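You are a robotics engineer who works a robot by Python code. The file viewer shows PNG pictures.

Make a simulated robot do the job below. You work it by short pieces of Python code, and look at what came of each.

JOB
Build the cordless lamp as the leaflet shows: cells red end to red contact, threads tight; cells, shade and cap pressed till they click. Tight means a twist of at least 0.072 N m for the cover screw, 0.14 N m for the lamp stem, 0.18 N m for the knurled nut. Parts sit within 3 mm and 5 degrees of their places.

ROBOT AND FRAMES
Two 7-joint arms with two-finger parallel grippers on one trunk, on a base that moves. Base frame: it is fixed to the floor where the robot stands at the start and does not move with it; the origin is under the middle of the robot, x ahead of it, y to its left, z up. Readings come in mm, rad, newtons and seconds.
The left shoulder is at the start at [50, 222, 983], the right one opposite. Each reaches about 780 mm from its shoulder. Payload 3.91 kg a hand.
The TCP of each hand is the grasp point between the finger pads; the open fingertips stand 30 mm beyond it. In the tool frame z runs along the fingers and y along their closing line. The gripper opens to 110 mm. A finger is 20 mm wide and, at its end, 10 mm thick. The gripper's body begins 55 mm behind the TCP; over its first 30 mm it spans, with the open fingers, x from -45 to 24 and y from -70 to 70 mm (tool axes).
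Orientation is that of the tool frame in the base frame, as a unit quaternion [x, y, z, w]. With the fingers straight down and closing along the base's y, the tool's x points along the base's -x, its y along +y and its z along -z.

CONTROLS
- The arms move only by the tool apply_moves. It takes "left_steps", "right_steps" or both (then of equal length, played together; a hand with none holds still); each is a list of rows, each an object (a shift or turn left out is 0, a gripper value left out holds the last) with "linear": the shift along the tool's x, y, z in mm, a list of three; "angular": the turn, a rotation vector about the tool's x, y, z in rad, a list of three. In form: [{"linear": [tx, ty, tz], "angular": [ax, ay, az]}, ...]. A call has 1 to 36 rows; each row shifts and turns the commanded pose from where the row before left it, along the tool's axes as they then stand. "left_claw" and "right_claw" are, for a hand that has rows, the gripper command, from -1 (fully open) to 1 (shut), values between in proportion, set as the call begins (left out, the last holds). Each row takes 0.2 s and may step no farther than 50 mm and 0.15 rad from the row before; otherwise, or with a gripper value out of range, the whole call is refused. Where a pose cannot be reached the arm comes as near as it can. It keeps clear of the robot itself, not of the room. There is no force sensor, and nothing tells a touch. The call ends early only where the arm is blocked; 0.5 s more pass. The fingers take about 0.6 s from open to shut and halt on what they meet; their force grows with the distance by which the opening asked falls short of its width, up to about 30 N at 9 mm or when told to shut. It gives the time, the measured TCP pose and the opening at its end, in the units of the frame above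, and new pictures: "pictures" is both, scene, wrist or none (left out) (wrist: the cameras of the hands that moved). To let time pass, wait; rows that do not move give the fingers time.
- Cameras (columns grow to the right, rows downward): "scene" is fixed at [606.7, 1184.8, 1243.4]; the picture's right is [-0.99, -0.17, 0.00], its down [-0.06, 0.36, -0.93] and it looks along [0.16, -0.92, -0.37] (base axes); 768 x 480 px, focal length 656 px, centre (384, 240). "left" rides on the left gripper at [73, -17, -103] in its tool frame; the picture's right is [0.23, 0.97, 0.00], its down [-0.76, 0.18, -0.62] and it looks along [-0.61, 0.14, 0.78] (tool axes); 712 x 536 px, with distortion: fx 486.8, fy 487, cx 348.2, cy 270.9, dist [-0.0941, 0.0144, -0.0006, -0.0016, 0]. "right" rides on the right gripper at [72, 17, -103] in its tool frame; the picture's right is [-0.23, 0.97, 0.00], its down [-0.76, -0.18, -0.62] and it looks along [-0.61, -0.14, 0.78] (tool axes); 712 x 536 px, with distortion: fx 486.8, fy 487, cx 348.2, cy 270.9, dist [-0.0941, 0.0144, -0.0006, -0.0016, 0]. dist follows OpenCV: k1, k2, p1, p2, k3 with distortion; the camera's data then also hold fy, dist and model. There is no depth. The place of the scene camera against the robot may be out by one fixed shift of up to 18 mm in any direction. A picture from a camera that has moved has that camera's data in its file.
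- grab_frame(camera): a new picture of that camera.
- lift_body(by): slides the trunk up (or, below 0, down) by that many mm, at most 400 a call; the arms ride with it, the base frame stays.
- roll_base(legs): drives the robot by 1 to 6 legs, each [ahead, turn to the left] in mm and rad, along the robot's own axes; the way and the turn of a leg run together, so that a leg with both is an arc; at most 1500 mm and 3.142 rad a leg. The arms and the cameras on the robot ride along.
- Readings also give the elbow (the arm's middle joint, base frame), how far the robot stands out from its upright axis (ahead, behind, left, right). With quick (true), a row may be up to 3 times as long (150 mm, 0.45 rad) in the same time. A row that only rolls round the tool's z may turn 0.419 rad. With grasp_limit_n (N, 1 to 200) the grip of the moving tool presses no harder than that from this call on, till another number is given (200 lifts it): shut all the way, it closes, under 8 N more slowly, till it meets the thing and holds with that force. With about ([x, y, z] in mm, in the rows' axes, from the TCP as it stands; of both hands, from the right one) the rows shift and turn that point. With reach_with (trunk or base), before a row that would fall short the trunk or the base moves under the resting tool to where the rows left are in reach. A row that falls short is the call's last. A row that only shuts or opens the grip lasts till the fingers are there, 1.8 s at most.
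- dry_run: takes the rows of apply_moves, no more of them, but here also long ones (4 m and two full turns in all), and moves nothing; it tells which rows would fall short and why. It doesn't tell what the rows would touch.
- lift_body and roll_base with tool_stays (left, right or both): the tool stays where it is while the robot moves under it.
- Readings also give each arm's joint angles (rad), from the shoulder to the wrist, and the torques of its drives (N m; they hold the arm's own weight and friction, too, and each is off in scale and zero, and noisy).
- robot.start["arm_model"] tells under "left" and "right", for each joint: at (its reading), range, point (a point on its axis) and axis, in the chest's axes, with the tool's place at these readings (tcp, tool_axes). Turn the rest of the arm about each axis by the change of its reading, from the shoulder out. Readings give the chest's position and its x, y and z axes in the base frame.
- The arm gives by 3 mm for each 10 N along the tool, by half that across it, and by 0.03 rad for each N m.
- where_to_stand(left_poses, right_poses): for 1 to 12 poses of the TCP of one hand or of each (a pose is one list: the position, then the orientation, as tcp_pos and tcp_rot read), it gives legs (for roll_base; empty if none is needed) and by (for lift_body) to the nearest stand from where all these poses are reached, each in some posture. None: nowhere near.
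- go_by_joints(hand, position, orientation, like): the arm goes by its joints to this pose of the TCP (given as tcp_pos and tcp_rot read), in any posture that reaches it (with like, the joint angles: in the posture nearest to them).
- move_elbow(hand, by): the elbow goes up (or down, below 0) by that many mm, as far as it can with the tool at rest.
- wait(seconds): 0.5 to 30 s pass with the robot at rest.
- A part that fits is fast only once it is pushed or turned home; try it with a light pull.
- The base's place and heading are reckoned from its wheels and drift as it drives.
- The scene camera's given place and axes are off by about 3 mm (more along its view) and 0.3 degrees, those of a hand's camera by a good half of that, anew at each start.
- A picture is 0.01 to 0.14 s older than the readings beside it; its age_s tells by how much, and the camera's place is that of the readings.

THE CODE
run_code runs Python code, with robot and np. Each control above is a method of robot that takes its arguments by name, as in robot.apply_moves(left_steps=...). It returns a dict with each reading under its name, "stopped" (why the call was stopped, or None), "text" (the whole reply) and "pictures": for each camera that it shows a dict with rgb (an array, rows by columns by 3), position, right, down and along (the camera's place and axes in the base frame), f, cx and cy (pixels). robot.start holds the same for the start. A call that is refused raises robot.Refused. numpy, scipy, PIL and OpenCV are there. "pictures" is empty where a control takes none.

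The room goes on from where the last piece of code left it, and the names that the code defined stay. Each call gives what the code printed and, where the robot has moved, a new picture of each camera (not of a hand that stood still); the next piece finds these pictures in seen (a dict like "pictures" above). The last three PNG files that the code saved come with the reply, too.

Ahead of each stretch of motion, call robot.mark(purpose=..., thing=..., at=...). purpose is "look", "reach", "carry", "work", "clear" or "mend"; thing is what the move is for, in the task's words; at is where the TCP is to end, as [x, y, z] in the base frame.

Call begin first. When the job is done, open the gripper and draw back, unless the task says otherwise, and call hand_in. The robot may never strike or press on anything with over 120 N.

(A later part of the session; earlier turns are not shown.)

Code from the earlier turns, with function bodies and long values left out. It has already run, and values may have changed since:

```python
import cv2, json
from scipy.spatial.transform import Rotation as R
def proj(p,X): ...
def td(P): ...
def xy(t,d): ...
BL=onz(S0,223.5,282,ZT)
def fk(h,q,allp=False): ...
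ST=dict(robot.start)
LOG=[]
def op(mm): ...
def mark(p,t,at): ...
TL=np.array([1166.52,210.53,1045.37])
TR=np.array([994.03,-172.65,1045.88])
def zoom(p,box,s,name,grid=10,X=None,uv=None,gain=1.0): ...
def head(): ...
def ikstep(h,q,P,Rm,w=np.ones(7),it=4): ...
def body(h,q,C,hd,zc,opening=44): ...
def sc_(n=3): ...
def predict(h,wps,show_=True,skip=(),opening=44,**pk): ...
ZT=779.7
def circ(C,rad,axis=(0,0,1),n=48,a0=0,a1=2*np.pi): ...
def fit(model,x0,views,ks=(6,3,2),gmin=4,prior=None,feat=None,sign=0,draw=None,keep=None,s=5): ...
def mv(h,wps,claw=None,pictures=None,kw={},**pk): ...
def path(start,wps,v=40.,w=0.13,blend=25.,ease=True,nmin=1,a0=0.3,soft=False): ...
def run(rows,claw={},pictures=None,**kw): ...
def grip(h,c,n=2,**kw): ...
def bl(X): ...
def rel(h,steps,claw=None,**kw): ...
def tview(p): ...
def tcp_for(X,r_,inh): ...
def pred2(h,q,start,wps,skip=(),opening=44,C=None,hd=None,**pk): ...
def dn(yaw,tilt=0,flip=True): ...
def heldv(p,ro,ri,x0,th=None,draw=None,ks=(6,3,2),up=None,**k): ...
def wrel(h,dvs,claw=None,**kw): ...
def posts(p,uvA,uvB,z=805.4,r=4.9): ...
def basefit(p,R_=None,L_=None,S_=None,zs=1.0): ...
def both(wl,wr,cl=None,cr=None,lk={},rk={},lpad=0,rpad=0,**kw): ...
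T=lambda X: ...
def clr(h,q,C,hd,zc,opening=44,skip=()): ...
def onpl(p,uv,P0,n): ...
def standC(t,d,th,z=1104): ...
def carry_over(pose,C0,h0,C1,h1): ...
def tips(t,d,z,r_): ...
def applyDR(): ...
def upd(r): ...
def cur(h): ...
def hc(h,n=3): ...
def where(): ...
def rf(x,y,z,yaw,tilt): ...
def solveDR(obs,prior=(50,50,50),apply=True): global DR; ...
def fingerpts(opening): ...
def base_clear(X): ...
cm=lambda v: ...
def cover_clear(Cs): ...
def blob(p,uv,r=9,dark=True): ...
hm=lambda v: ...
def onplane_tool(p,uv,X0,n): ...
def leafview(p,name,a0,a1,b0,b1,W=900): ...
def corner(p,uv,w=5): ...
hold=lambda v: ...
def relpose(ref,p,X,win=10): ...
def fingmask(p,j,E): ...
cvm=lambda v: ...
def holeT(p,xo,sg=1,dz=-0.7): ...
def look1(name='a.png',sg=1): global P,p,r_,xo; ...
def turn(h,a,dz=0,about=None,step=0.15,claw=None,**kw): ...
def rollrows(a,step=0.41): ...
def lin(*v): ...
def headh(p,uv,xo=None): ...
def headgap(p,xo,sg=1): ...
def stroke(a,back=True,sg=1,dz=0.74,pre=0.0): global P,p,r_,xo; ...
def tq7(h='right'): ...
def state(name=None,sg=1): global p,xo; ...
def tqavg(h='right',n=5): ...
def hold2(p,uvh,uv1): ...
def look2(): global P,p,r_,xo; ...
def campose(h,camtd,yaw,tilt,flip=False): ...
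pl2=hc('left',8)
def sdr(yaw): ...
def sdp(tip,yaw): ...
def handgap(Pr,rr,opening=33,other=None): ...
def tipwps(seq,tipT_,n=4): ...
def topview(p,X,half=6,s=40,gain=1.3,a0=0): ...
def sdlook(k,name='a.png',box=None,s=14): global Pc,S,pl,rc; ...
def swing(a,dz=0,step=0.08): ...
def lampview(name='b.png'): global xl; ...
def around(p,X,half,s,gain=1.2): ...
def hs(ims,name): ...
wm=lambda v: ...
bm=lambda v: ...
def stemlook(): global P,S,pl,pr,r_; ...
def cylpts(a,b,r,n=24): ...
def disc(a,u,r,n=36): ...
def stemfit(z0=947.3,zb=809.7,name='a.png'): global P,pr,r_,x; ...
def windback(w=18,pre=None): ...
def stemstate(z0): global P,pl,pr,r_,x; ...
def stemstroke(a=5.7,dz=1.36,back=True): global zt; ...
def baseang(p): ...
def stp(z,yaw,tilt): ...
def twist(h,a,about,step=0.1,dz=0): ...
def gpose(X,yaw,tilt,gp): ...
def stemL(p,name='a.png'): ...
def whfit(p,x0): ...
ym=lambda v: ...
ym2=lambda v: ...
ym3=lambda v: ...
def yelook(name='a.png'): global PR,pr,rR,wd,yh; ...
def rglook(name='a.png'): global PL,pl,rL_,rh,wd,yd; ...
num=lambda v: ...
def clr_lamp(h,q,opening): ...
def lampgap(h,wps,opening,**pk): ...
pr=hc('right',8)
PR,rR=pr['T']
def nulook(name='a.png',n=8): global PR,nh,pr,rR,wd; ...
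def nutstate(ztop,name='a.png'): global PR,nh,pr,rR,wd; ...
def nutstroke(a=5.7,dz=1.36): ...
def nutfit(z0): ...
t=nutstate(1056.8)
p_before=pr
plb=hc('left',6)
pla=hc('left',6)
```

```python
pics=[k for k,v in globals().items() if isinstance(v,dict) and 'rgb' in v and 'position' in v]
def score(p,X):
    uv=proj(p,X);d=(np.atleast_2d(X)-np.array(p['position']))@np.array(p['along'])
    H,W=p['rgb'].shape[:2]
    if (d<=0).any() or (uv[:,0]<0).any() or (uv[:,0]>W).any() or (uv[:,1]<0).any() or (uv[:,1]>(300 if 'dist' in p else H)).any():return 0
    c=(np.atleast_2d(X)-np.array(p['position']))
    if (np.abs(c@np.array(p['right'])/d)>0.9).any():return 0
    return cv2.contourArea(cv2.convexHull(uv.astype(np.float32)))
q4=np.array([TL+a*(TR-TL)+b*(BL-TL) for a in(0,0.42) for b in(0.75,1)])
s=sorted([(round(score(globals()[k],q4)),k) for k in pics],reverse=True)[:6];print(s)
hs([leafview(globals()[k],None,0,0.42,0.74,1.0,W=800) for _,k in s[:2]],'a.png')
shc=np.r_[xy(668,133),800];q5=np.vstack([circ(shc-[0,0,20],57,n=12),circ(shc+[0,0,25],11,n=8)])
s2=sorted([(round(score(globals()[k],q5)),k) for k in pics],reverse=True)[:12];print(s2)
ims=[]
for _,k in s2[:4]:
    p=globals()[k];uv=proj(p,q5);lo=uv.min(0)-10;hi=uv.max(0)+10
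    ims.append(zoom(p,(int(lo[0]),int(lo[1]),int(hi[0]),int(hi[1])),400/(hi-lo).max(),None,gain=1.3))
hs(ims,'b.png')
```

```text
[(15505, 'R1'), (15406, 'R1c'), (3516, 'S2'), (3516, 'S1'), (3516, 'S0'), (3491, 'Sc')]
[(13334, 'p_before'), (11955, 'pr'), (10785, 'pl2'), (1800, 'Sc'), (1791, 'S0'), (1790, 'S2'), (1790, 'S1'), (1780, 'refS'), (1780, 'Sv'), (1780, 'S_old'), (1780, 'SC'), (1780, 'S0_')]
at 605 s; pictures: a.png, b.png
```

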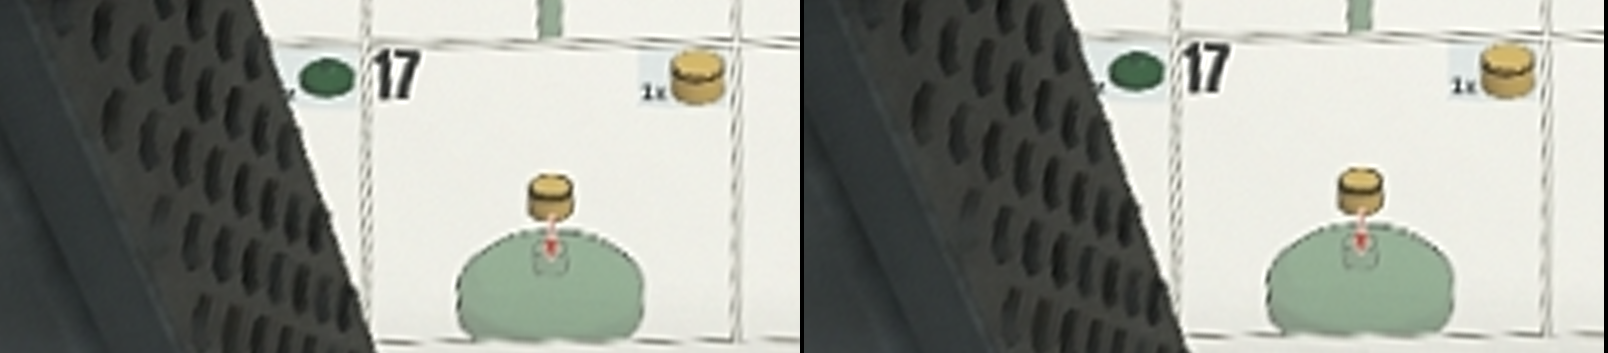

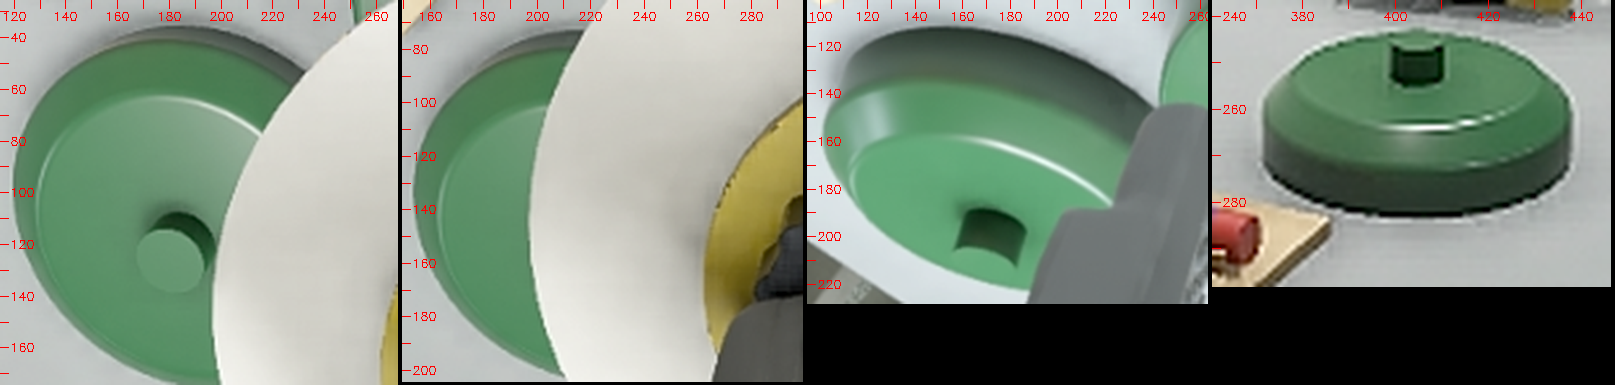

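```python
def shm(v,zb=ZT):
    x,y,r1,h1,r2,h2,r3,h3=v[:8];c=np.array([x,y,zb])
    return [np.vstack([circ(c,r1),circ(c+[0,0,h1],r1),circ(c+[0,0,h2],r2)]),circ(c+[0,0,h2],r2),np.vstack([circ(c+[0,0,h2],r3),circ(c+[0,0,h3],r3)]),circ(c+[0,0,h3],r3)]
Sn=sc_(6)
def kp(p,j,E):
    if p is p_before: return (np.hypot(E[:,0]-352,E[:,1]-147)>160)
    if p is pl2: return E[:,0]<185 if j>1 else ((E[:,0]<225)&(E[:,1]<180))|(E[:,0]<185)
    return np.ones(len(E),bool)
SH=fit(shm,np.r_[xy(668,133),56,16,45,30,8.5,44],[p_before,pl2,Sn],ks=(5,3,2),gmin=2,keep=kp,draw='a.png')
print(td(SH[:2]),SH)
q4=np.array([TL+a*(TR-TL)+b*(BL-TL) for a in(0,0.2) for b in(0.75,1)])
def score2(p,X):
    uv=proj(p,X);d=(np.atleast_2d(X)-np.array(p['position']))@np.array(p['along']);H,W=p['rgb'].shape[:2]
    if (d<=0).any() or (uv[:,0]<0).any() or (uv[:,0]>W).any() or (uv[:,1]<-20).any() or (uv[:,1]>(340 if 'dist' in p else H)).any():return 0
    return cv2.contourArea(cv2.convexHull(uv.astype(np.float32)))
s=sorted([(round(score2(globals()[k],q4)),k) for k in pics],reverse=True)[:6];print(s)
hs([leafview(globals()[k],None,0,0.2,0.74,1.0,W=400) for _,k in s[:4]],'b.png')
```

```text
fit [753.06 173.65  57.52  15.82  45.94  28.4    9.86  43.88] n 951 median 0.27
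[666.38 133.17] [753.06 173.65  57.52  15.82  45.94  28.4    9.86  43.88]
[(7218, 'R1'), (7177, 'R1c'), (1831, 'S2'), (1831, 'S1'), (1831, 'S0'), (1818, 'p')]
at 605 s; pictures: b.png
```

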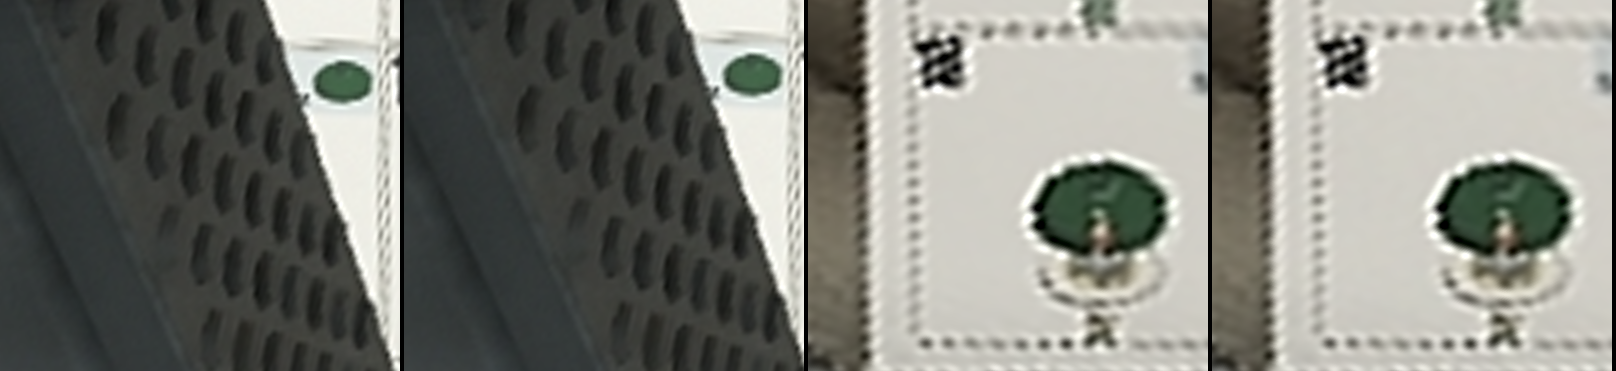

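```python
Pc,rc=cur('right')
yaws=np.linspace(-1,5,601);y0=yaws[np.argmin([(dn(y).inv()*rc).magnitude() for y in yaws])];print('yaw now',y0,(dn(y0).inv()*rc).magnitude())
C=np.array(ST['chest position']);hl=body('left',ST['left_joint angles'],C[:2],head(),C[2],48)
def armgap(h,wps,opening,q=None,start=None,other=None,**pk):
    q=np.array(ST[h+'_joint angles'] if q is None else q);Rz=R.from_euler('z',head());o=[];other=hl if other is None else other
    for P,r_ in path(cur(h) if start is None else start,wps,**pk):
        for i in range(2): q,e1,e2=ikstep(h,q,Rz.inv().apply(P-C),(Rz.inv()*r_).as_matrix())
        X,rad=body(h,q,C[:2],head(),C[2],opening)
        o.append((round((np.linalg.norm(X[:,None]-other[0][None],axis=2)-rad[:,None]-other[1][None]).min()),round(clr_lamp(h,q,opening))))
    return o,q
for yw in(y0,0.6,0.0,-0.4,1.6):
    rS=dn(yw);PSH=np.r_[SH[:2],839.6]
    w=[(Pc+[0,0,35],rc),(np.r_[xy(668,190),1112],dn((y0+yw)/2)),(np.r_[xy(667,133),1040],rS),(PSH+[0,0,30],rS)]
    o,q=armgap('right',w+[(PSH,rS)],36,blend=25);print(round(yw,2),o,q.round(2))
    predict('right',w,skip=('shade','stem','disc'),opening=36)
```

```text
yaw now 1.1 0.004698197509921789
1.1 [(97, 16), (111, 24), (131, 26), (141, 43), (125, 33), (111, 52), (96, 42), (85, 28), (83, 28), (89, 37), (97, 48), (93, 46), (91, 46)] [ 1.3  -0.02 -1.95  1.68 -1.9   1.25  0.74]
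q end [ 1.35 -0.01 -1.9   1.74 -1.85  1.3   0.76] min [ 1.35 -0.01 -1.9   1.32 -1.85  1.3   0.27] max [ 1.74  0.04 -1.46  1.88 -1.4   1.69  0.78] err 0.0 swivel 1.53 {'leaf': 175, 'wall': 328, 'cover': 52, 'nut': 344, 'cap': 447, 'ring': 309, 'handle': 120, 'socket': 277, 'peg': 300, 'fin': 215}
0.6 [(97, 16), (112, 24), (129, 28), (142, 44), (130, 39), (117, 60), (100, 56), (87, 46), (82, 26), (85, 27), (75, 42), (67, 46), (65, 46)] [ 1.32 -0.03 -1.97  1.68 -1.88  1.23  1.25]
q end [ 1.37 -0.02 -1.92  1.74 -1.84  1.27  1.26] min [ 1.37 -0.02 -1.92  1.32 -1.84  1.27  0.27] max [ 1.75  0.05 -1.47  1.88 -1.39  1.69  1.28] err 0.0 swivel 1.5 {'leaf': 175, 'wall': 328, 'cover': 59, 'nut': 348, 'cap': 440, 'ring': 309, 'handle': 119, 'socket': 283, 'peg': 305, 'fin': 215}
0.0 [(97, 16), (111, 28), (117, 22), (123, 28), (129, 42), (135, 49), (137, 45), (132, 49), (129, 62), (127, 79), (122, 60), (113, 27), (106, -8), (83, -5), (69, 20), (61, 27), (58, 30)] [ 1.34 -0.04 -1.99  1.68 -1.86  1.2   1.86]
q end [ 1.4  -0.03 -1.94  1.74 -1.81  1.24  1.87] min [ 1.4  -0.03 -1.94  1.32 -1.81  1.24  0.27] max [ 1.76  0.05 -1.48  1.88 -1.37  1.69  1.89] err 0.0 swivel 1.46 {'leaf': 175, 'wall': 328, 'cover': 73, 'nut': 355, 'cap': 441, 'ring': 317, 'handle': 119, 'socket': 291, 'peg': 313, 'fin': 215}
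-0.4 [(97, 16), (110, 30), (114, 23), (117, 24), (121, 32), (125, 42), (129, 51), (132, 51), (133, 50), (131, 56), (128, 59), (128, 63), (129, 69), (124, 63), (123, 29), (117, -5), (103, -3), (88, 23), (80, 29), (77, 33)] [ 1.36 -0.05 -2.01  1.68 -1.84  1.18  2.27]
q end [ 1.42 -0.04 -1.96  1.74 -1.79  1.22  2.28] min [ 1.42 -0.04 -1.96  1.32 -1.79  1.22  0.27] max [ 1.77  0.05 -1.48  1.88 -1.36  1.69  2.29] err 0.0 swivel 1.42 {'leaf': 175, 'wall': 328, 'cover': 62, 'nut': 361, 'cap': 447, 'ring': 318, 'handle': 125, 'socket': 297, 'peg': 320, 'fin': 215}
1.6 [(97, 16), (110, 24), (128, 25), (141, 43), (118, 34), (96, 53), (92, 45), (99, 32), (104, 32), (95, 40), (87, 48), (87, 46), (87, 46)] [ 1.28 -0.02 -1.93  1.68 -1.91  1.27  0.24]
q end [ 1.33 -0.   -1.88  1.74 -1.87  1.32  0.25] min [ 1.33 -0.   -1.88  1.32 -1.87  1.32  0.25] max [ 1.73  0.04 -1.45  1.88 -1.41  1.69  0.31] err 0.0 swivel 1.55 {'leaf': 175, 'wall': 328, 'cover': 53, 'nut': 340, 'cap': 447, 'ring': 328, 'handle': 129, 'socket': 273, 'peg': 295, 'fin': 215}
at 605 s; pictures: none, as the robot has not moved
```

```python
rS=dn(1.1);PSH=np.r_[SH[:2],839.6]
w=[(Pc+[0,0,38],rc),(np.r_[xy(668,180),1118],rS),(np.r_[xy(666.4,125),1070],rS),(np.r_[xy(666.4,130),940],rS),(PSH+[0,0,24],rS)]
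o,q=armgap('right',w,36,blend=22,soft=True);print(o)
mark('clear','knurled nut',Pc+[0,0,38])
grip('right',op(36),n=1)
nutstate(1056.2,'b.png');WD=wd.copy();pN=pr
mark('reach','shade',w[-1][0])
mv('right',w,op(36),blend=22)
pr=hc('right',8);PR,rR=pr['T']
kp=lambda p,j,E:fingmask(p,j,E)&(E[:,1]>4) if p is pr else np.ones(len(E),bool)
SH2=fit(shm,SH,[pr],ks=(8,4,2),gmin=2,keep=kp,prior=[10,10,1,1,1,1,1,1],draw='a.png');print(td(SH2[:2]),T(PR))
```

```text
[(93, 8), (94, 9), (96, 14), (102, 26), (115, 27), (135, 31), (150, 53), (139, 51), (117, 63), (108, 63), (93, 36), (85, 32), (86, 30), (92, 43), (97, 50), (97, 48)]
opening 36.4
fit [ 891.98  133.12 1030.59] n 319 median 0.14
white [669.7, 277.8, 1030.6] nut in tool [-0.6   1.21 21.54] tips above white 16.7 open 36.4 [13.41, 1.08, 5.32, -1.64, 0.09, 0.04, 0.03]
fit [751.96 174.34  57.55  15.79  44.88  29.37  10.21  42.48] n 730 median 0.33
[666.71 131.91] [667.1, 133.5, 863.1]
at 608 s; pictures: scene, right, b.png, a.png
```

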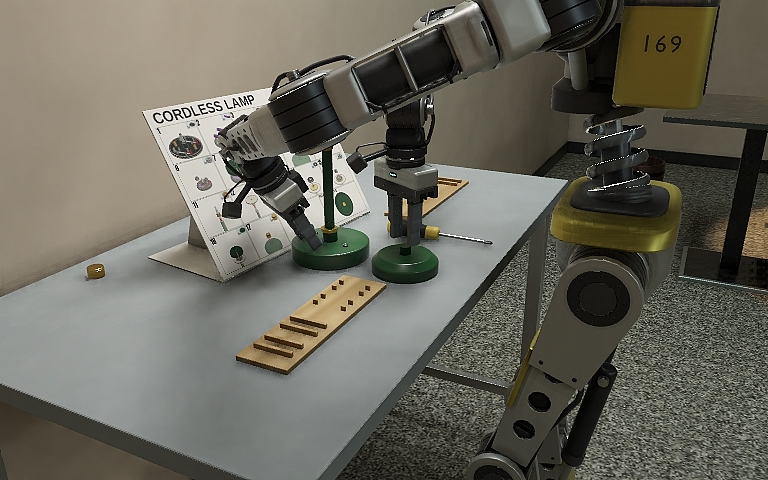

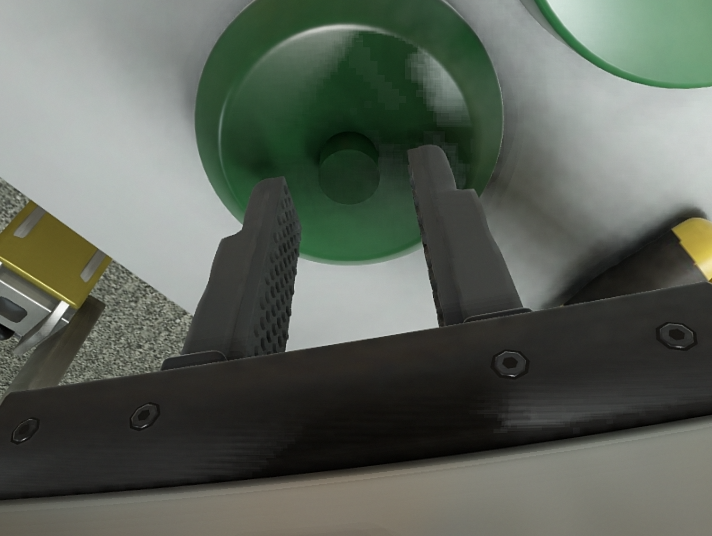

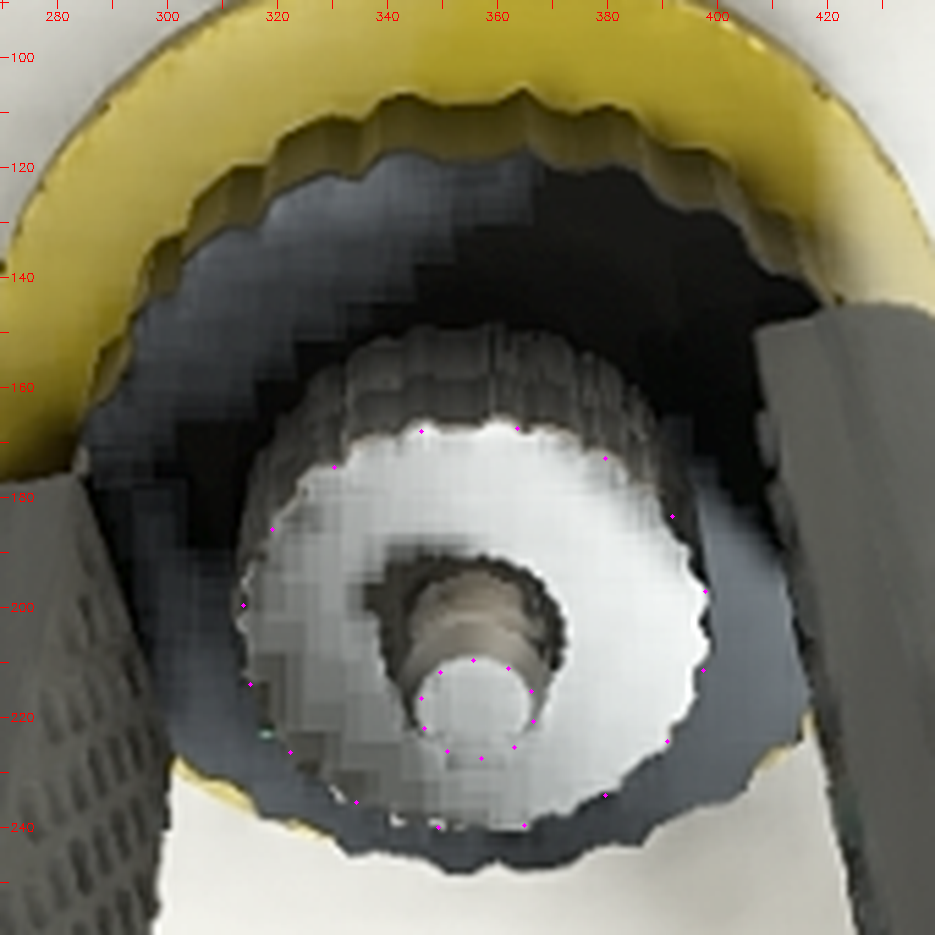

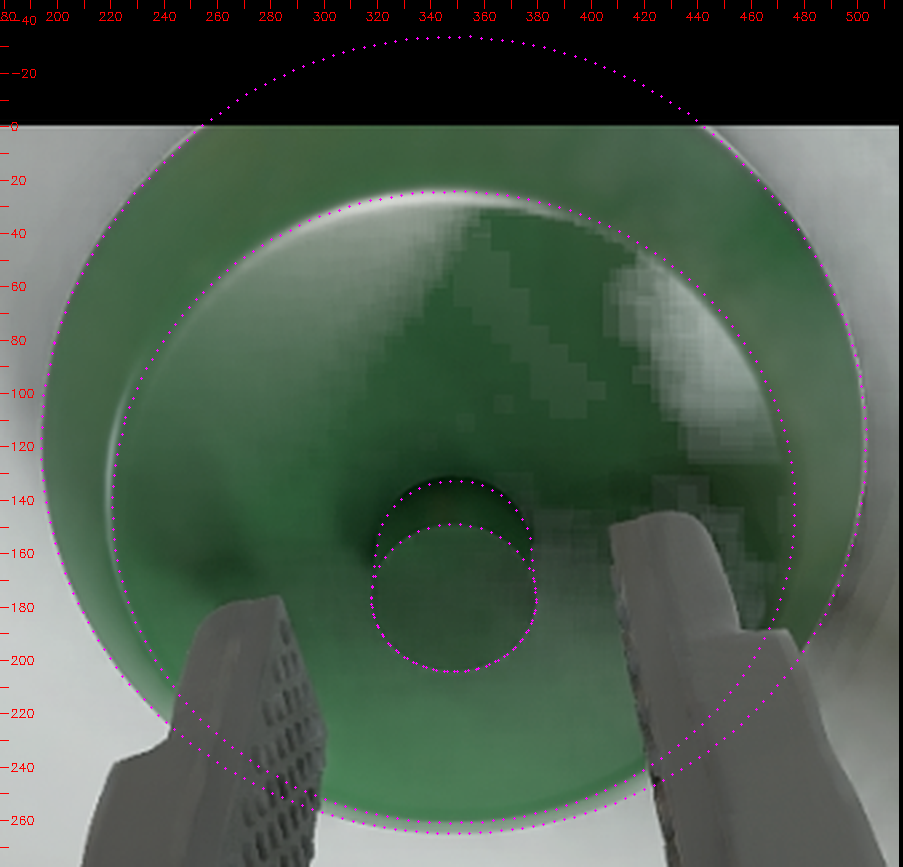

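```python
PSH=np.r_[SH2[:2],840.6]-rS.apply([0.1,0,0])
mark('reach','shade',PSH)
mv('right',[(PSH,rS)],op(36))
pr=hc('right',8);PR,rR=pr['T']
SH3=fit(shm,SH2,[pr],ks=(8,4,2),gmin=2,keep=kp,prior=[10,10,.3,.5,.5,.7,.3,.7],draw='a.png');print(td(SH3[:2]),T(PR),rR.inv().apply(np.r_[SH3[:2],ZT+29]-PR))
```

```text
fit [752.04 174.5   57.57  15.82  44.96  29.13  10.19  42.66] n 773 median 0.41
[666.88 131.95] [667.3, 131.3, 841.4] [-0.05  0.73 32.75]
at 609 s; pictures: scene, right, a.png
```

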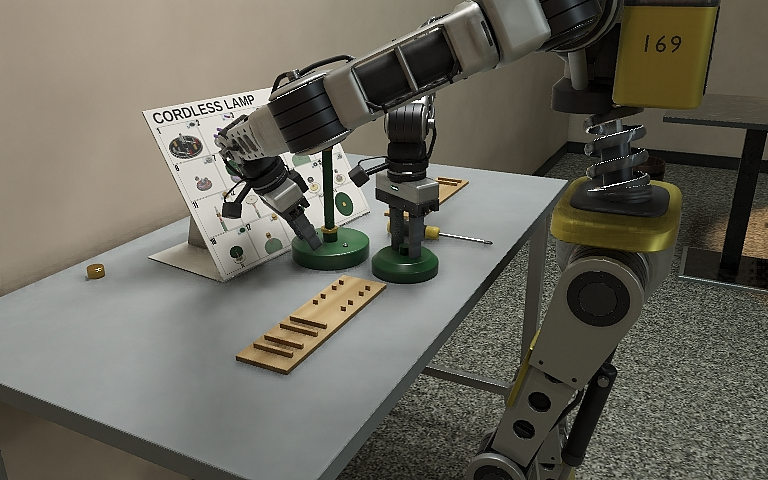

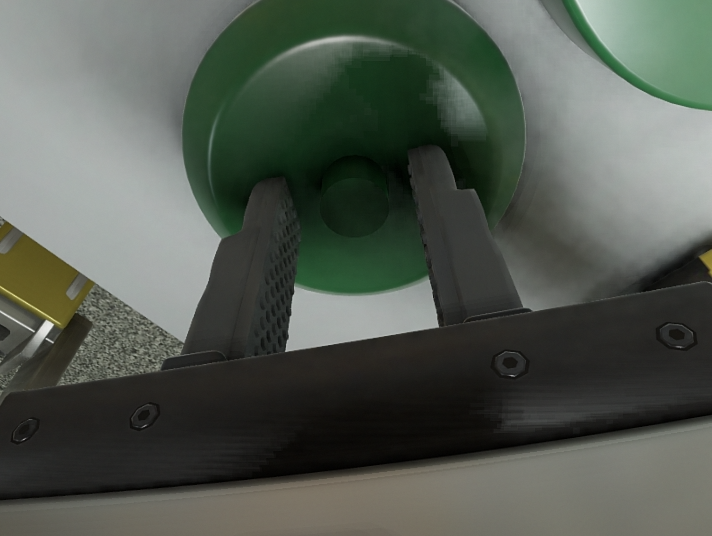

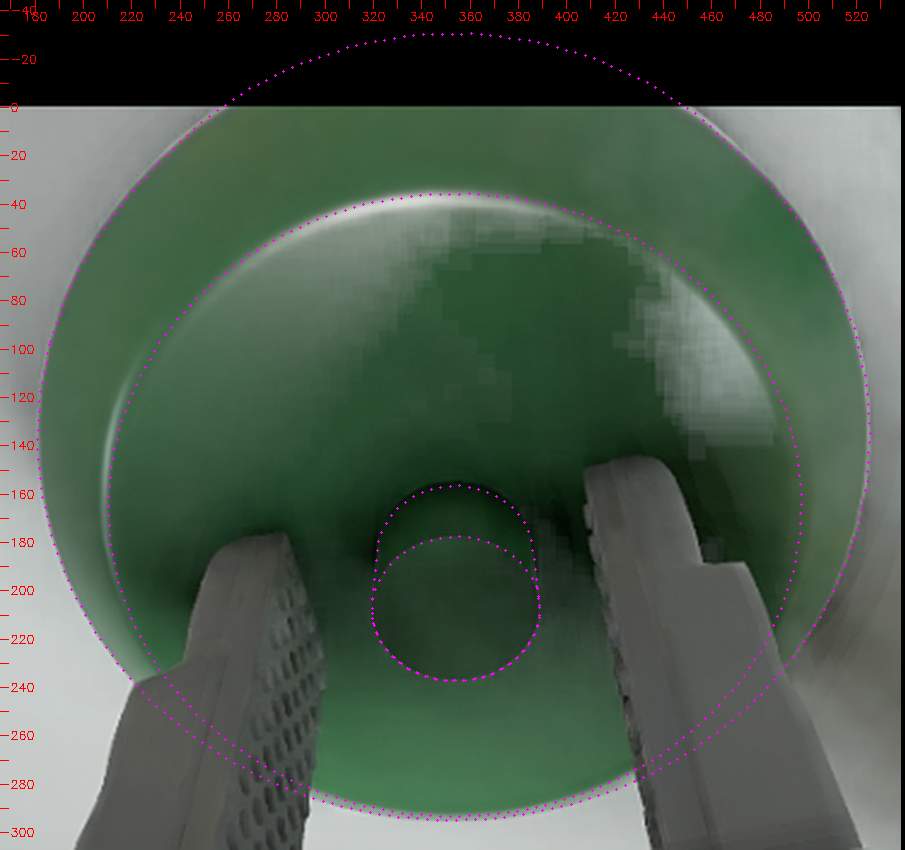

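```python
run({'right':[lin(0,0.3,0.8),{}]},{'right':1});print(ST['right_opening'])
pr=hc('right',8);PR,rR=pr['T']
SH4=fit(lambda v:shm(np.r_[v[:2],SH3[2:]]),SH3[:2],[pr],ks=(6,4,2),gmin=2,keep=kp,draw='a.png');inSh=rR.inv().apply(np.r_[SH4[:2],ZT+29.1]-PR);print(td(SH4[:2]),T(PR),inSh,rR.inv().apply([0,0,-1]))
pSh0=pr
# way up
TS=np.r_[xy(670.2,277.9),1063.5+8+29.1]-rS.apply(inSh)
w=[(PR+[0,0,60],rS),(np.r_[xy(667,122),1000],rS),(np.r_[xy(667,122),TS[2]+12],rS),(np.r_[xy(670,240),TS[2]+10],rS),(TS,rS)]
o,q=armgap('right',w,20,blend=25,soft=True);print(o,q)
g=[]
for P,r_ in path(cur('right'),w,blend=25,soft=True):
    c=P+r_.apply(inSh);dd=np.linalg.norm(c[:2]-xy(670.2,277.9));zb=c[2]-29.1
    g.append((round(dd),round(zb)))
print(g)
```

```text
18.9
fit [752.45 174.62] n 620 median 0.55
[667.12 132.3 ] [667.5, 133.0, 841.7] [-0.61 -0.41 32.91] [0. 0. 1.]
[(93, 46), (94, 46), (96, 47), (97, 50), (89, 39), (84, 31), (88, 36), (99, 49), (109, 78), (117, 81), (126, 99), (143, 98), (160, 80), (144, 57), (130, 48), (121, 47), (118, 47)] [ 1.75 -0.02 -1.44  1.27 -1.43  1.75  0.24]
[(146, 781), (146, 785), (146, 791), (146, 805), (146, 829), (149, 868), (153, 906), (156, 945), (157, 983), (157, 1022), (156, 1061), (131, 1083), (92, 1082), (53, 1081), (23, 1077), (6, 1073), (0, 1072)]
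at 610 s; pictures: scene, right, a.png
```

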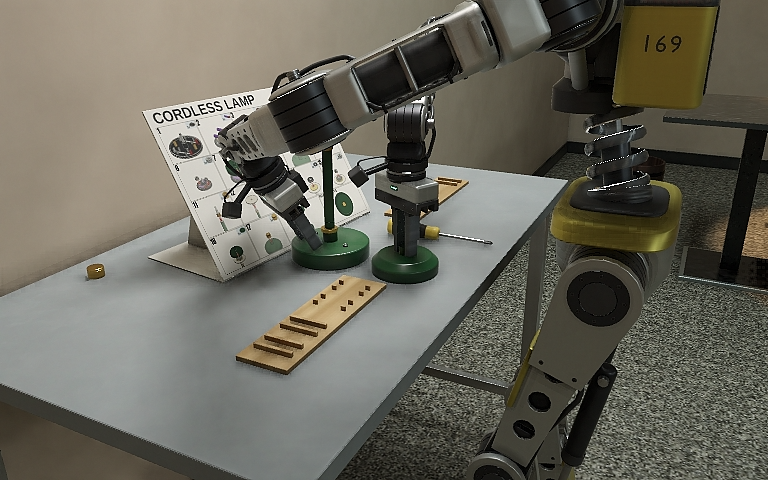

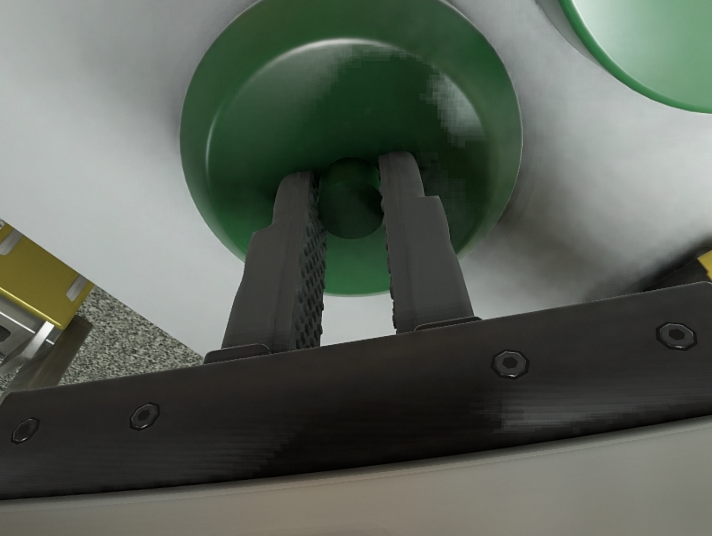

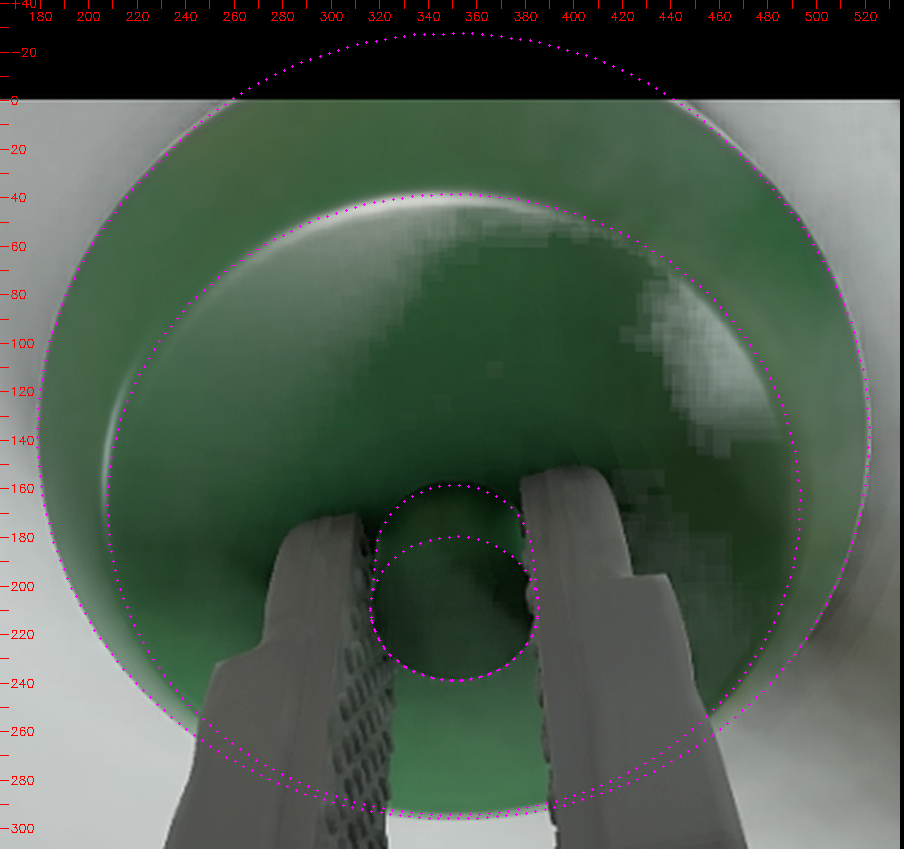

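```python
mark('carry','shade',TS)
mv('right',w,1,blend=25,soft=True)
pr=hc('right',8);PR,rR=pr['T'];print(ST['right_opening'],ST['right_joint torques'],T(PR))
def shtool(v,P,r_):
    Rt=R.from_rotvec([v[3],v[4],0]) if len(v)>3 else R.identity()
    M=shm(np.r_[0,0,SH3[2:]],zb=-29.1)
    return [P+r_.apply(np.array(v[:3])+Rt.apply(X*[1,-1,-1])) for X in M]
f0=fit(lambda v:shtool(np.r_[v[:3],v[3:]/100],*pSh0['T']),np.r_[inSh,0,0],[pSh0],ks=(4,2),gmin=2,keep=lambda p,j,E:fingmask(p,j,E)&(E[:,1]>4))
f1=fit(lambda v:shtool(np.r_[v[:3],v[3:]/100],PR,rR),f0,[pr],ks=(6,4,2),gmin=2,keep=lambda p,j,E:fingmask(p,j,E)&(E[:,1]>4),draw='a.png')
Sn=sc_(6);zoom(Sn,(250,20,410,160),6,'b.png',gain=1.3)
```

```text
18.9 [13.53, 1.04, 5.06, -1.26, -0.01, -0.03, 0.03] [668.9, 277.4, 1130.8]
fit [-0.57 -0.53 32.74 -0.55 -0.49] n 634 median 0.52
fit [-0.44 -0.39 32.51 -0.26  0.08] n 578 median 0.42
at 614 s; pictures: scene, right, a.png, b.png
```

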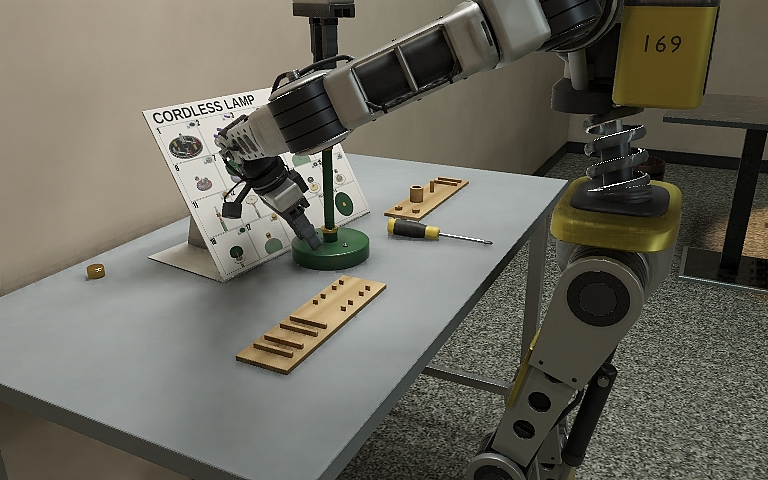

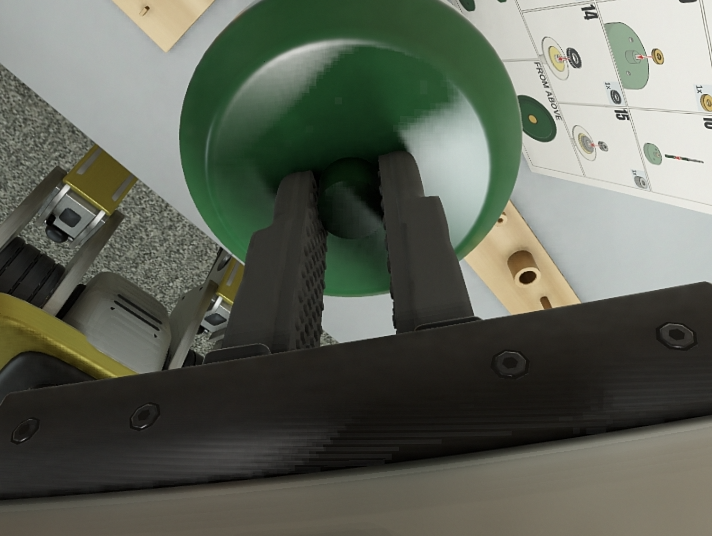

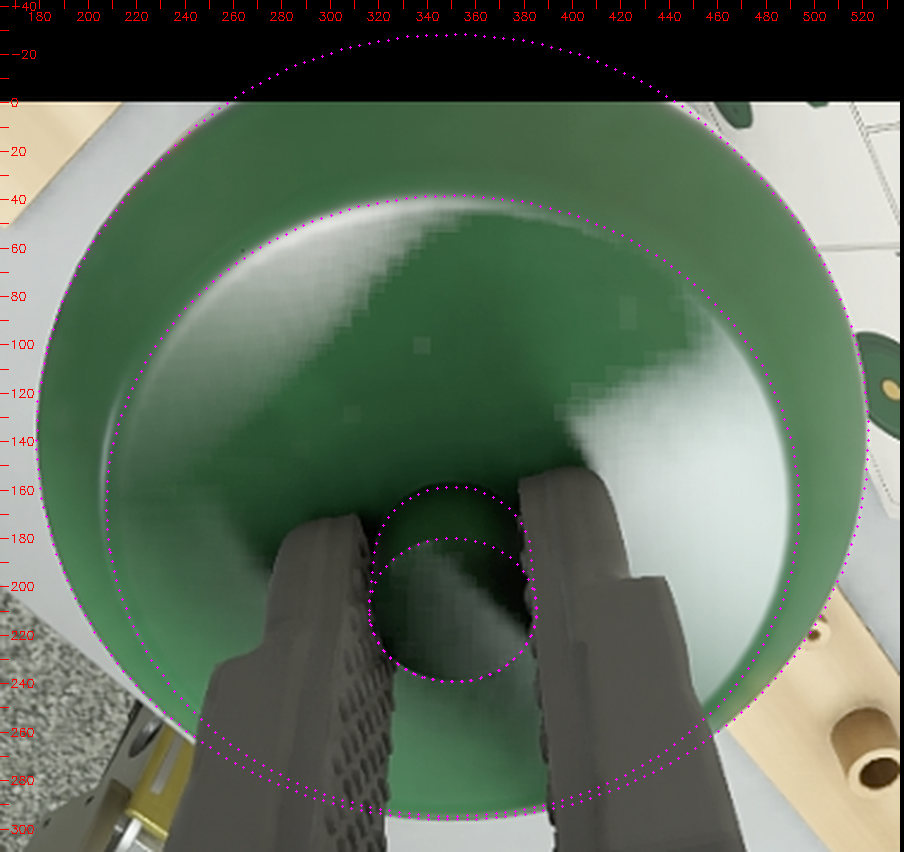

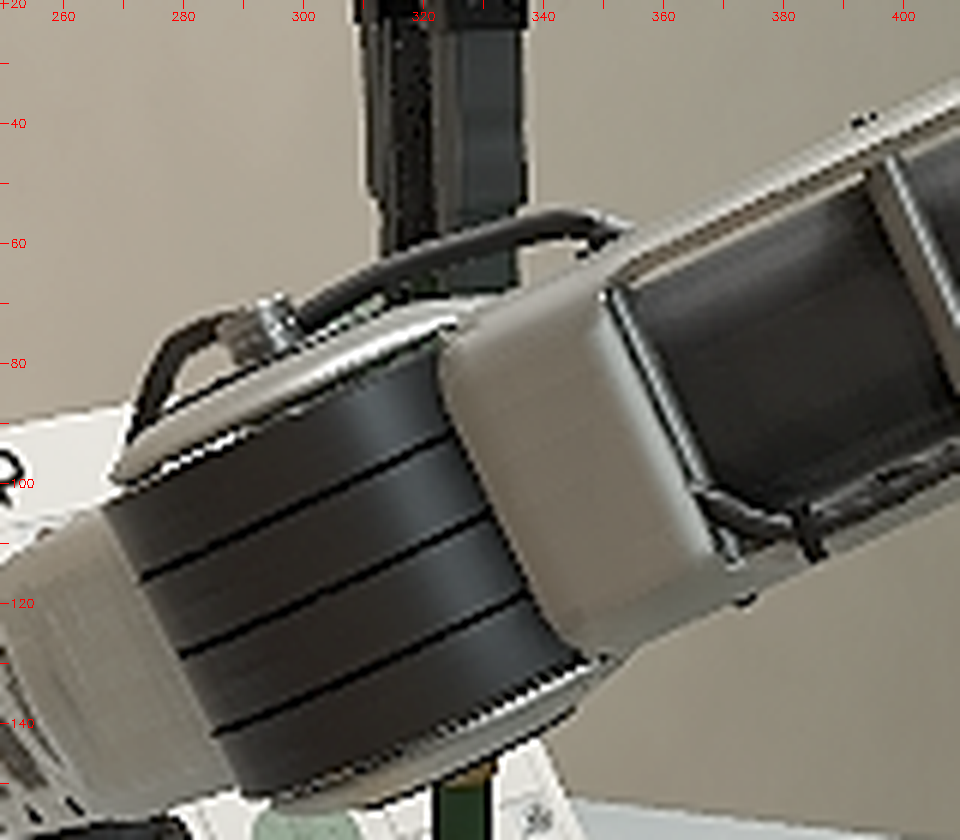

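```python
inSh=f1[:3].copy();AX=xy(670.2,277.9)
def shlook(name='a.png'):
    global pr,PR,rR,f2,shc
    pr=hc('right',6);PR,rR=pr['T']
    f2=fit(lambda v:shtool(np.r_[v[:3],v[3:]/100],PR,rR),f1,[pr],ks=(5,3,2),gmin=2,keep=lambda p,j,E:fingmask(p,j,E)&(E[:,1]>4),draw=name)
    shc=PR+rR.apply(f2[:3]);print('shade top',T(shc),'rim',round(shc[2]-29.1,1),'TCP z',round(PR[2],1),ST['right_opening'],ST['right_joint torques'])
shc=PR+rR.apply(inSh);print(T(shc))
d=np.r_[AX-shc[:2],1049+29.1-shc[2]]
mark('carry','shade',PR+d)
wrel('right',[[d[0]*.5,d[1]*.5,d[2]*.25],[d[0]*.5,d[1]*.5,d[2]*.35],[0,0,d[2]*.25],[0,0,d[2]*.15]],1)
shlook()
```

```text
[668.7, 276.8, 1098.3]
fit [-0.47 -0.4  32.56 -0.23  0.02] n 588 median 0.43
shade top [670.3, 278.3, 1079.2] rim 1050.1 TCP z 1111.8 18.9 [13.6, 0.35, 5.13, -0.99, 0.0, -0.1, 0.01]
at 615 s; pictures: scene, right, a.png
```

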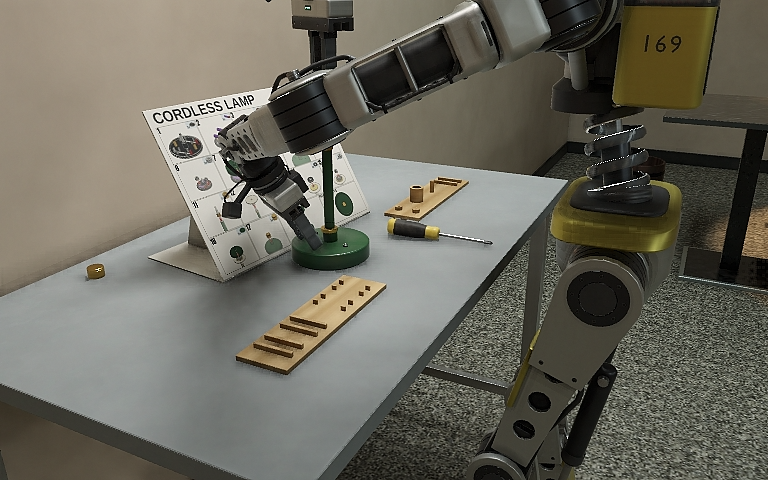

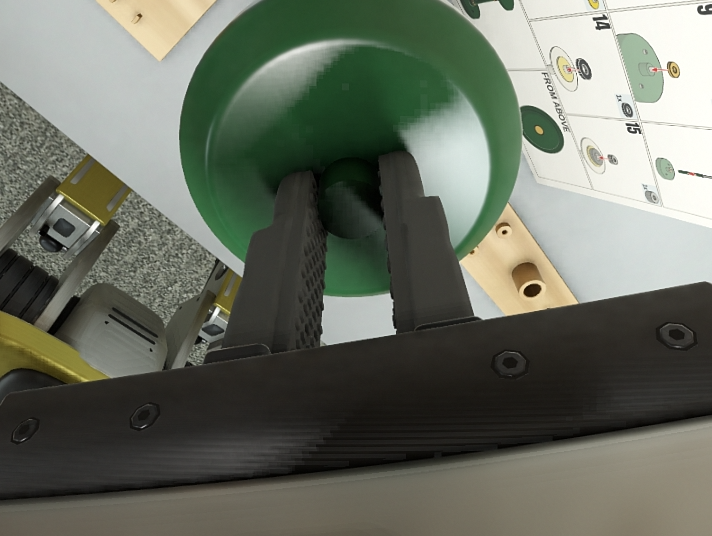

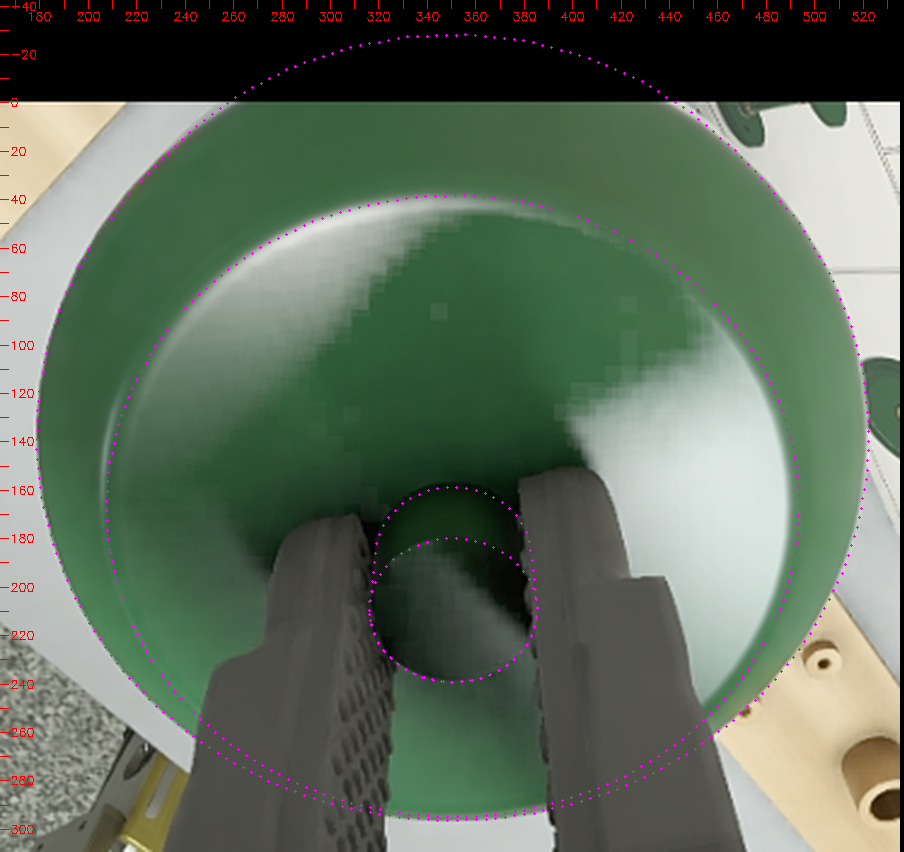

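```python
for i in range(5):
    z0=shc[2];mark('carry','shade',PR+[0,0,-5])
    rel('right',[[0,0,2.5],[0,0,2.5]],1)
    shlook(None);print('moved',round(z0-shc[2],2))
    if ST['right_joint torques'][0]+ST['right_joint torques'][2]<16.3: break
```

```text
fit [-0.46 -0.38 32.56 -0.19  0.02] n 584 median 0.41
shade top [669.6, 277.8, 1074.4] rim 1045.3 TCP z 1106.9 18.9 [13.17, 1.22, 5.26, -1.14, -0.02, -0.06, -0.02]
moved 4.82
fit [-0.47 -0.4  32.57 -0.2  -0.04] n 596 median 0.41
shade top [670.0, 277.7, 1069.4] rim 1040.3 TCP z 1101.9 18.9 [13.31, 1.5, 5.17, -1.0, 0.05, -0.04, -0.03]
moved 5.02
fit [-0.47 -0.38 32.55 -0.16 -0.03] n 584 median 0.41
shade top [669.3, 278.0, 1064.3] rim 1035.2 TCP z 1096.9 18.9 [12.99, 0.74, 4.83, -1.66, -0.07, -0.05, -0.04]
moved 5.03
fit [-0.5  -0.34 32.61 -0.01 -0.12] n 577 median 0.4
shade top [669.4, 277.3, 1061.2] rim 1032.1 TCP z 1093.8 18.9 [11.89, 0.83, 4.2, -1.12, -0.21, -0.28, 0.01]
moved 3.15
at 618 s; pictures: scene, right
```

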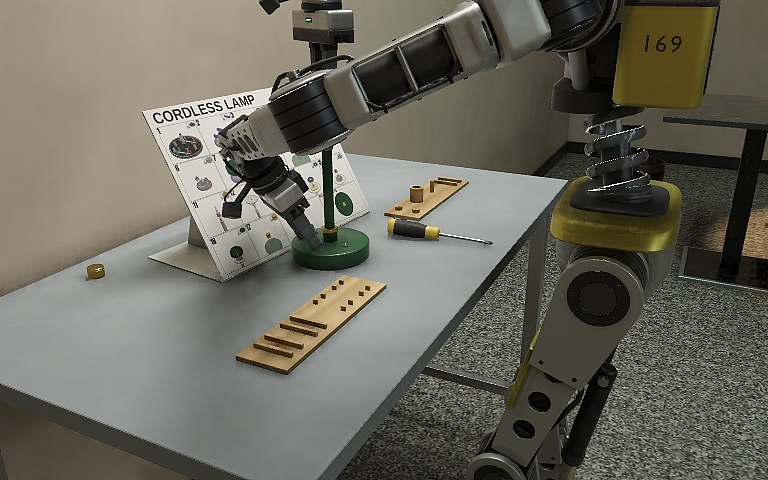

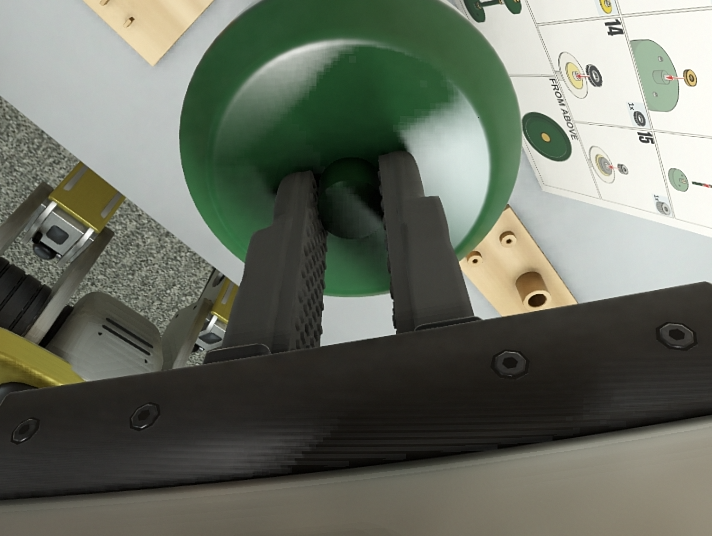

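```python
for i in range(3):
    z0=shc[2];mark('work','shade',PR+[0,0,-3])
    rel('right',[[0,0,1.5],[0,0,1.5]],1)
    shlook(None);print('moved',round(z0-shc[2],2))
    if z0-shc[2]>1.6: break
```

```text
fit [-0.49 -0.34 32.59 -0.03 -0.17] n 591 median 0.39
shade top [669.5, 277.5, 1061.2] rim 1032.1 TCP z 1093.8 18.9 [9.5, 0.47, 2.47, -0.9, -0.33, -0.61, 0.05]
moved -0.03
fit [-0.53 -0.35 32.56  0.08 -0.4 ] n 576 median 0.41
shade top [670.1, 276.9, 1061.7] rim 1032.6 TCP z 1094.3 18.9 [7.87, -0.26, 0.71, -0.65, 0.05, -0.69, 0.05]
moved -0.54
fit [-0.61 -0.42 32.17  0.07 -0.84] n 581 median 0.43
shade top [669.9, 277.0, 1061.5] rim 1032.4 TCP z 1093.7 19.1 [5.0, -0.21, -1.21, -0.71, 0.01, -0.52, -0.02]
moved 0.28
at 620 s; pictures: scene
```

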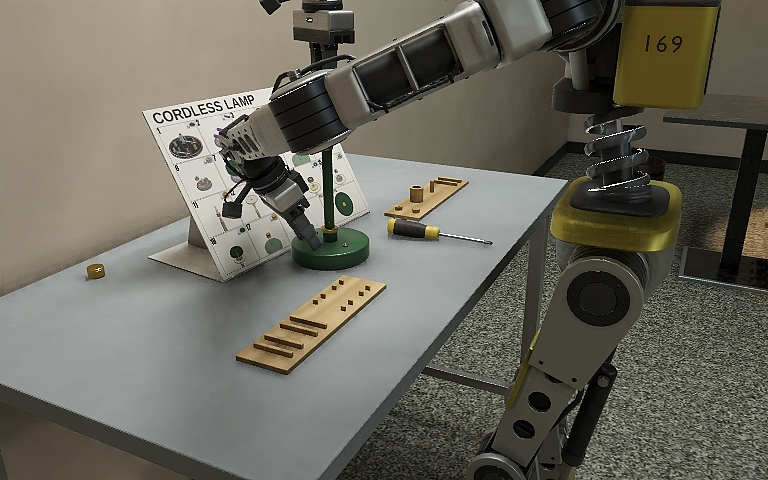

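```python
def wrench(h,tq,tq0,q=None):
    q=np.array(ST[h+'_joint angles'] if q is None else q);Tt,Ro,P,A=fk(h,q,True)
    J=np.array([np.r_[np.cross(A[i],(Tt-P[i])/1000),A[i]] for i in range(7)])
    dt=np.array(tq)-np.array(tq0);W=np.array([1/.4,1/.4,1/.25,1/.3,1/.12,1/.1,1/.04])
    F=np.linalg.lstsq(J[:,:3]*W[:,None],dt*W,rcond=None)[0]
    return R.from_euler('z',head()).apply(F).round(1),(dt-J[:,:3]@F).round(2),J[:,2].round(3)
tq0=[13.25,0.95,5.1,-1.2,0.0,-0.06,-0.02]
for L in LOG[-5:]: print(L['right_tcp_pos'],wrench('right',L['right_joint torques'],tq0))
```

```text
[872.8, 149.7, 1096.5] (array([ 0.5, -0.1, -0.8]), array([ 0.  , -0.33, -0.01, -0.35,  0.02,  0.03, -0.02]), array([ 0.38,  0.03,  0.29, -0.02, -0.  , -0.  ,  0.  ]))
[872.1, 150.1, 1094.0] (array([ 1.3,  0.6, -3.7]), array([-0.08,  0.03,  0.05,  0.21, -0.05,  0.  ,  0.03]), array([ 0.38,  0.03,  0.29, -0.02, -0.  , -0.  ,  0.  ]))
[872.4, 150.1, 1094.0] (array([  2.6,   1.8, -10.3]), array([-0.05,  0.17,  0.04,  0.42, -0.07, -0.01,  0.07]), array([ 0.38,  0.03,  0.29, -0.02, -0.  , -0.  ,  0.  ]))
[871.9, 150.6, 1094.0] (array([  1.6,   2.7, -15.7]), array([ 0.55,  0.2 , -0.28,  0.18,  0.05, -0.05,  0.07]), array([ 0.38,  0.03,  0.29, -0.02, -0.  , -0.  ,  0.  ]))
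[871.9, 150.5, 1093.6] (array([  1.4,   2. , -22.3]), array([ 0.23,  0.17, -0.12,  0.02,  0.05, -0.03, -0.  ]), array([ 0.38,  0.03,  0.29, -0.02, -0.  , -0.  ,  0.  ]))
at 620 s; pictures: none, as the robot has not moved
```

```python
z0=shc[2];mark('work','shade',PR+[0,0,2])
rel('right',[[0,0,-5],[0,0,-5.5],[0,0,-3.2]],1)
shlook(None);print('rose',round(shc[2]-z0,2),wrench('right',ST['right_joint torques'],tq0),ST['left_joint torques'])
```

```text
fit [-0.57 -0.39 32.14  0.13 -0.28] n 583 median 0.42
shade top [669.7, 278.2, 1061.6] rim 1032.5 TCP z 1093.8 18.7 [17.65, 0.63, 8.34, -1.44, 0.19, 0.21, -0.06]
rose 0.14 (array([-1.6, -0.4, 11.6]), array([ 0.12, -0.6 , -0.05, -0.27, -0.04,  0.05, -0.04]), array([ 0.38,  0.03,  0.29, -0.02,  0.  ,  0.  , -0.  ])) [7.87, 0.5, 1.79, -0.02, -0.76, 0.33, 0.14]
at 621 s; pictures: scene
```

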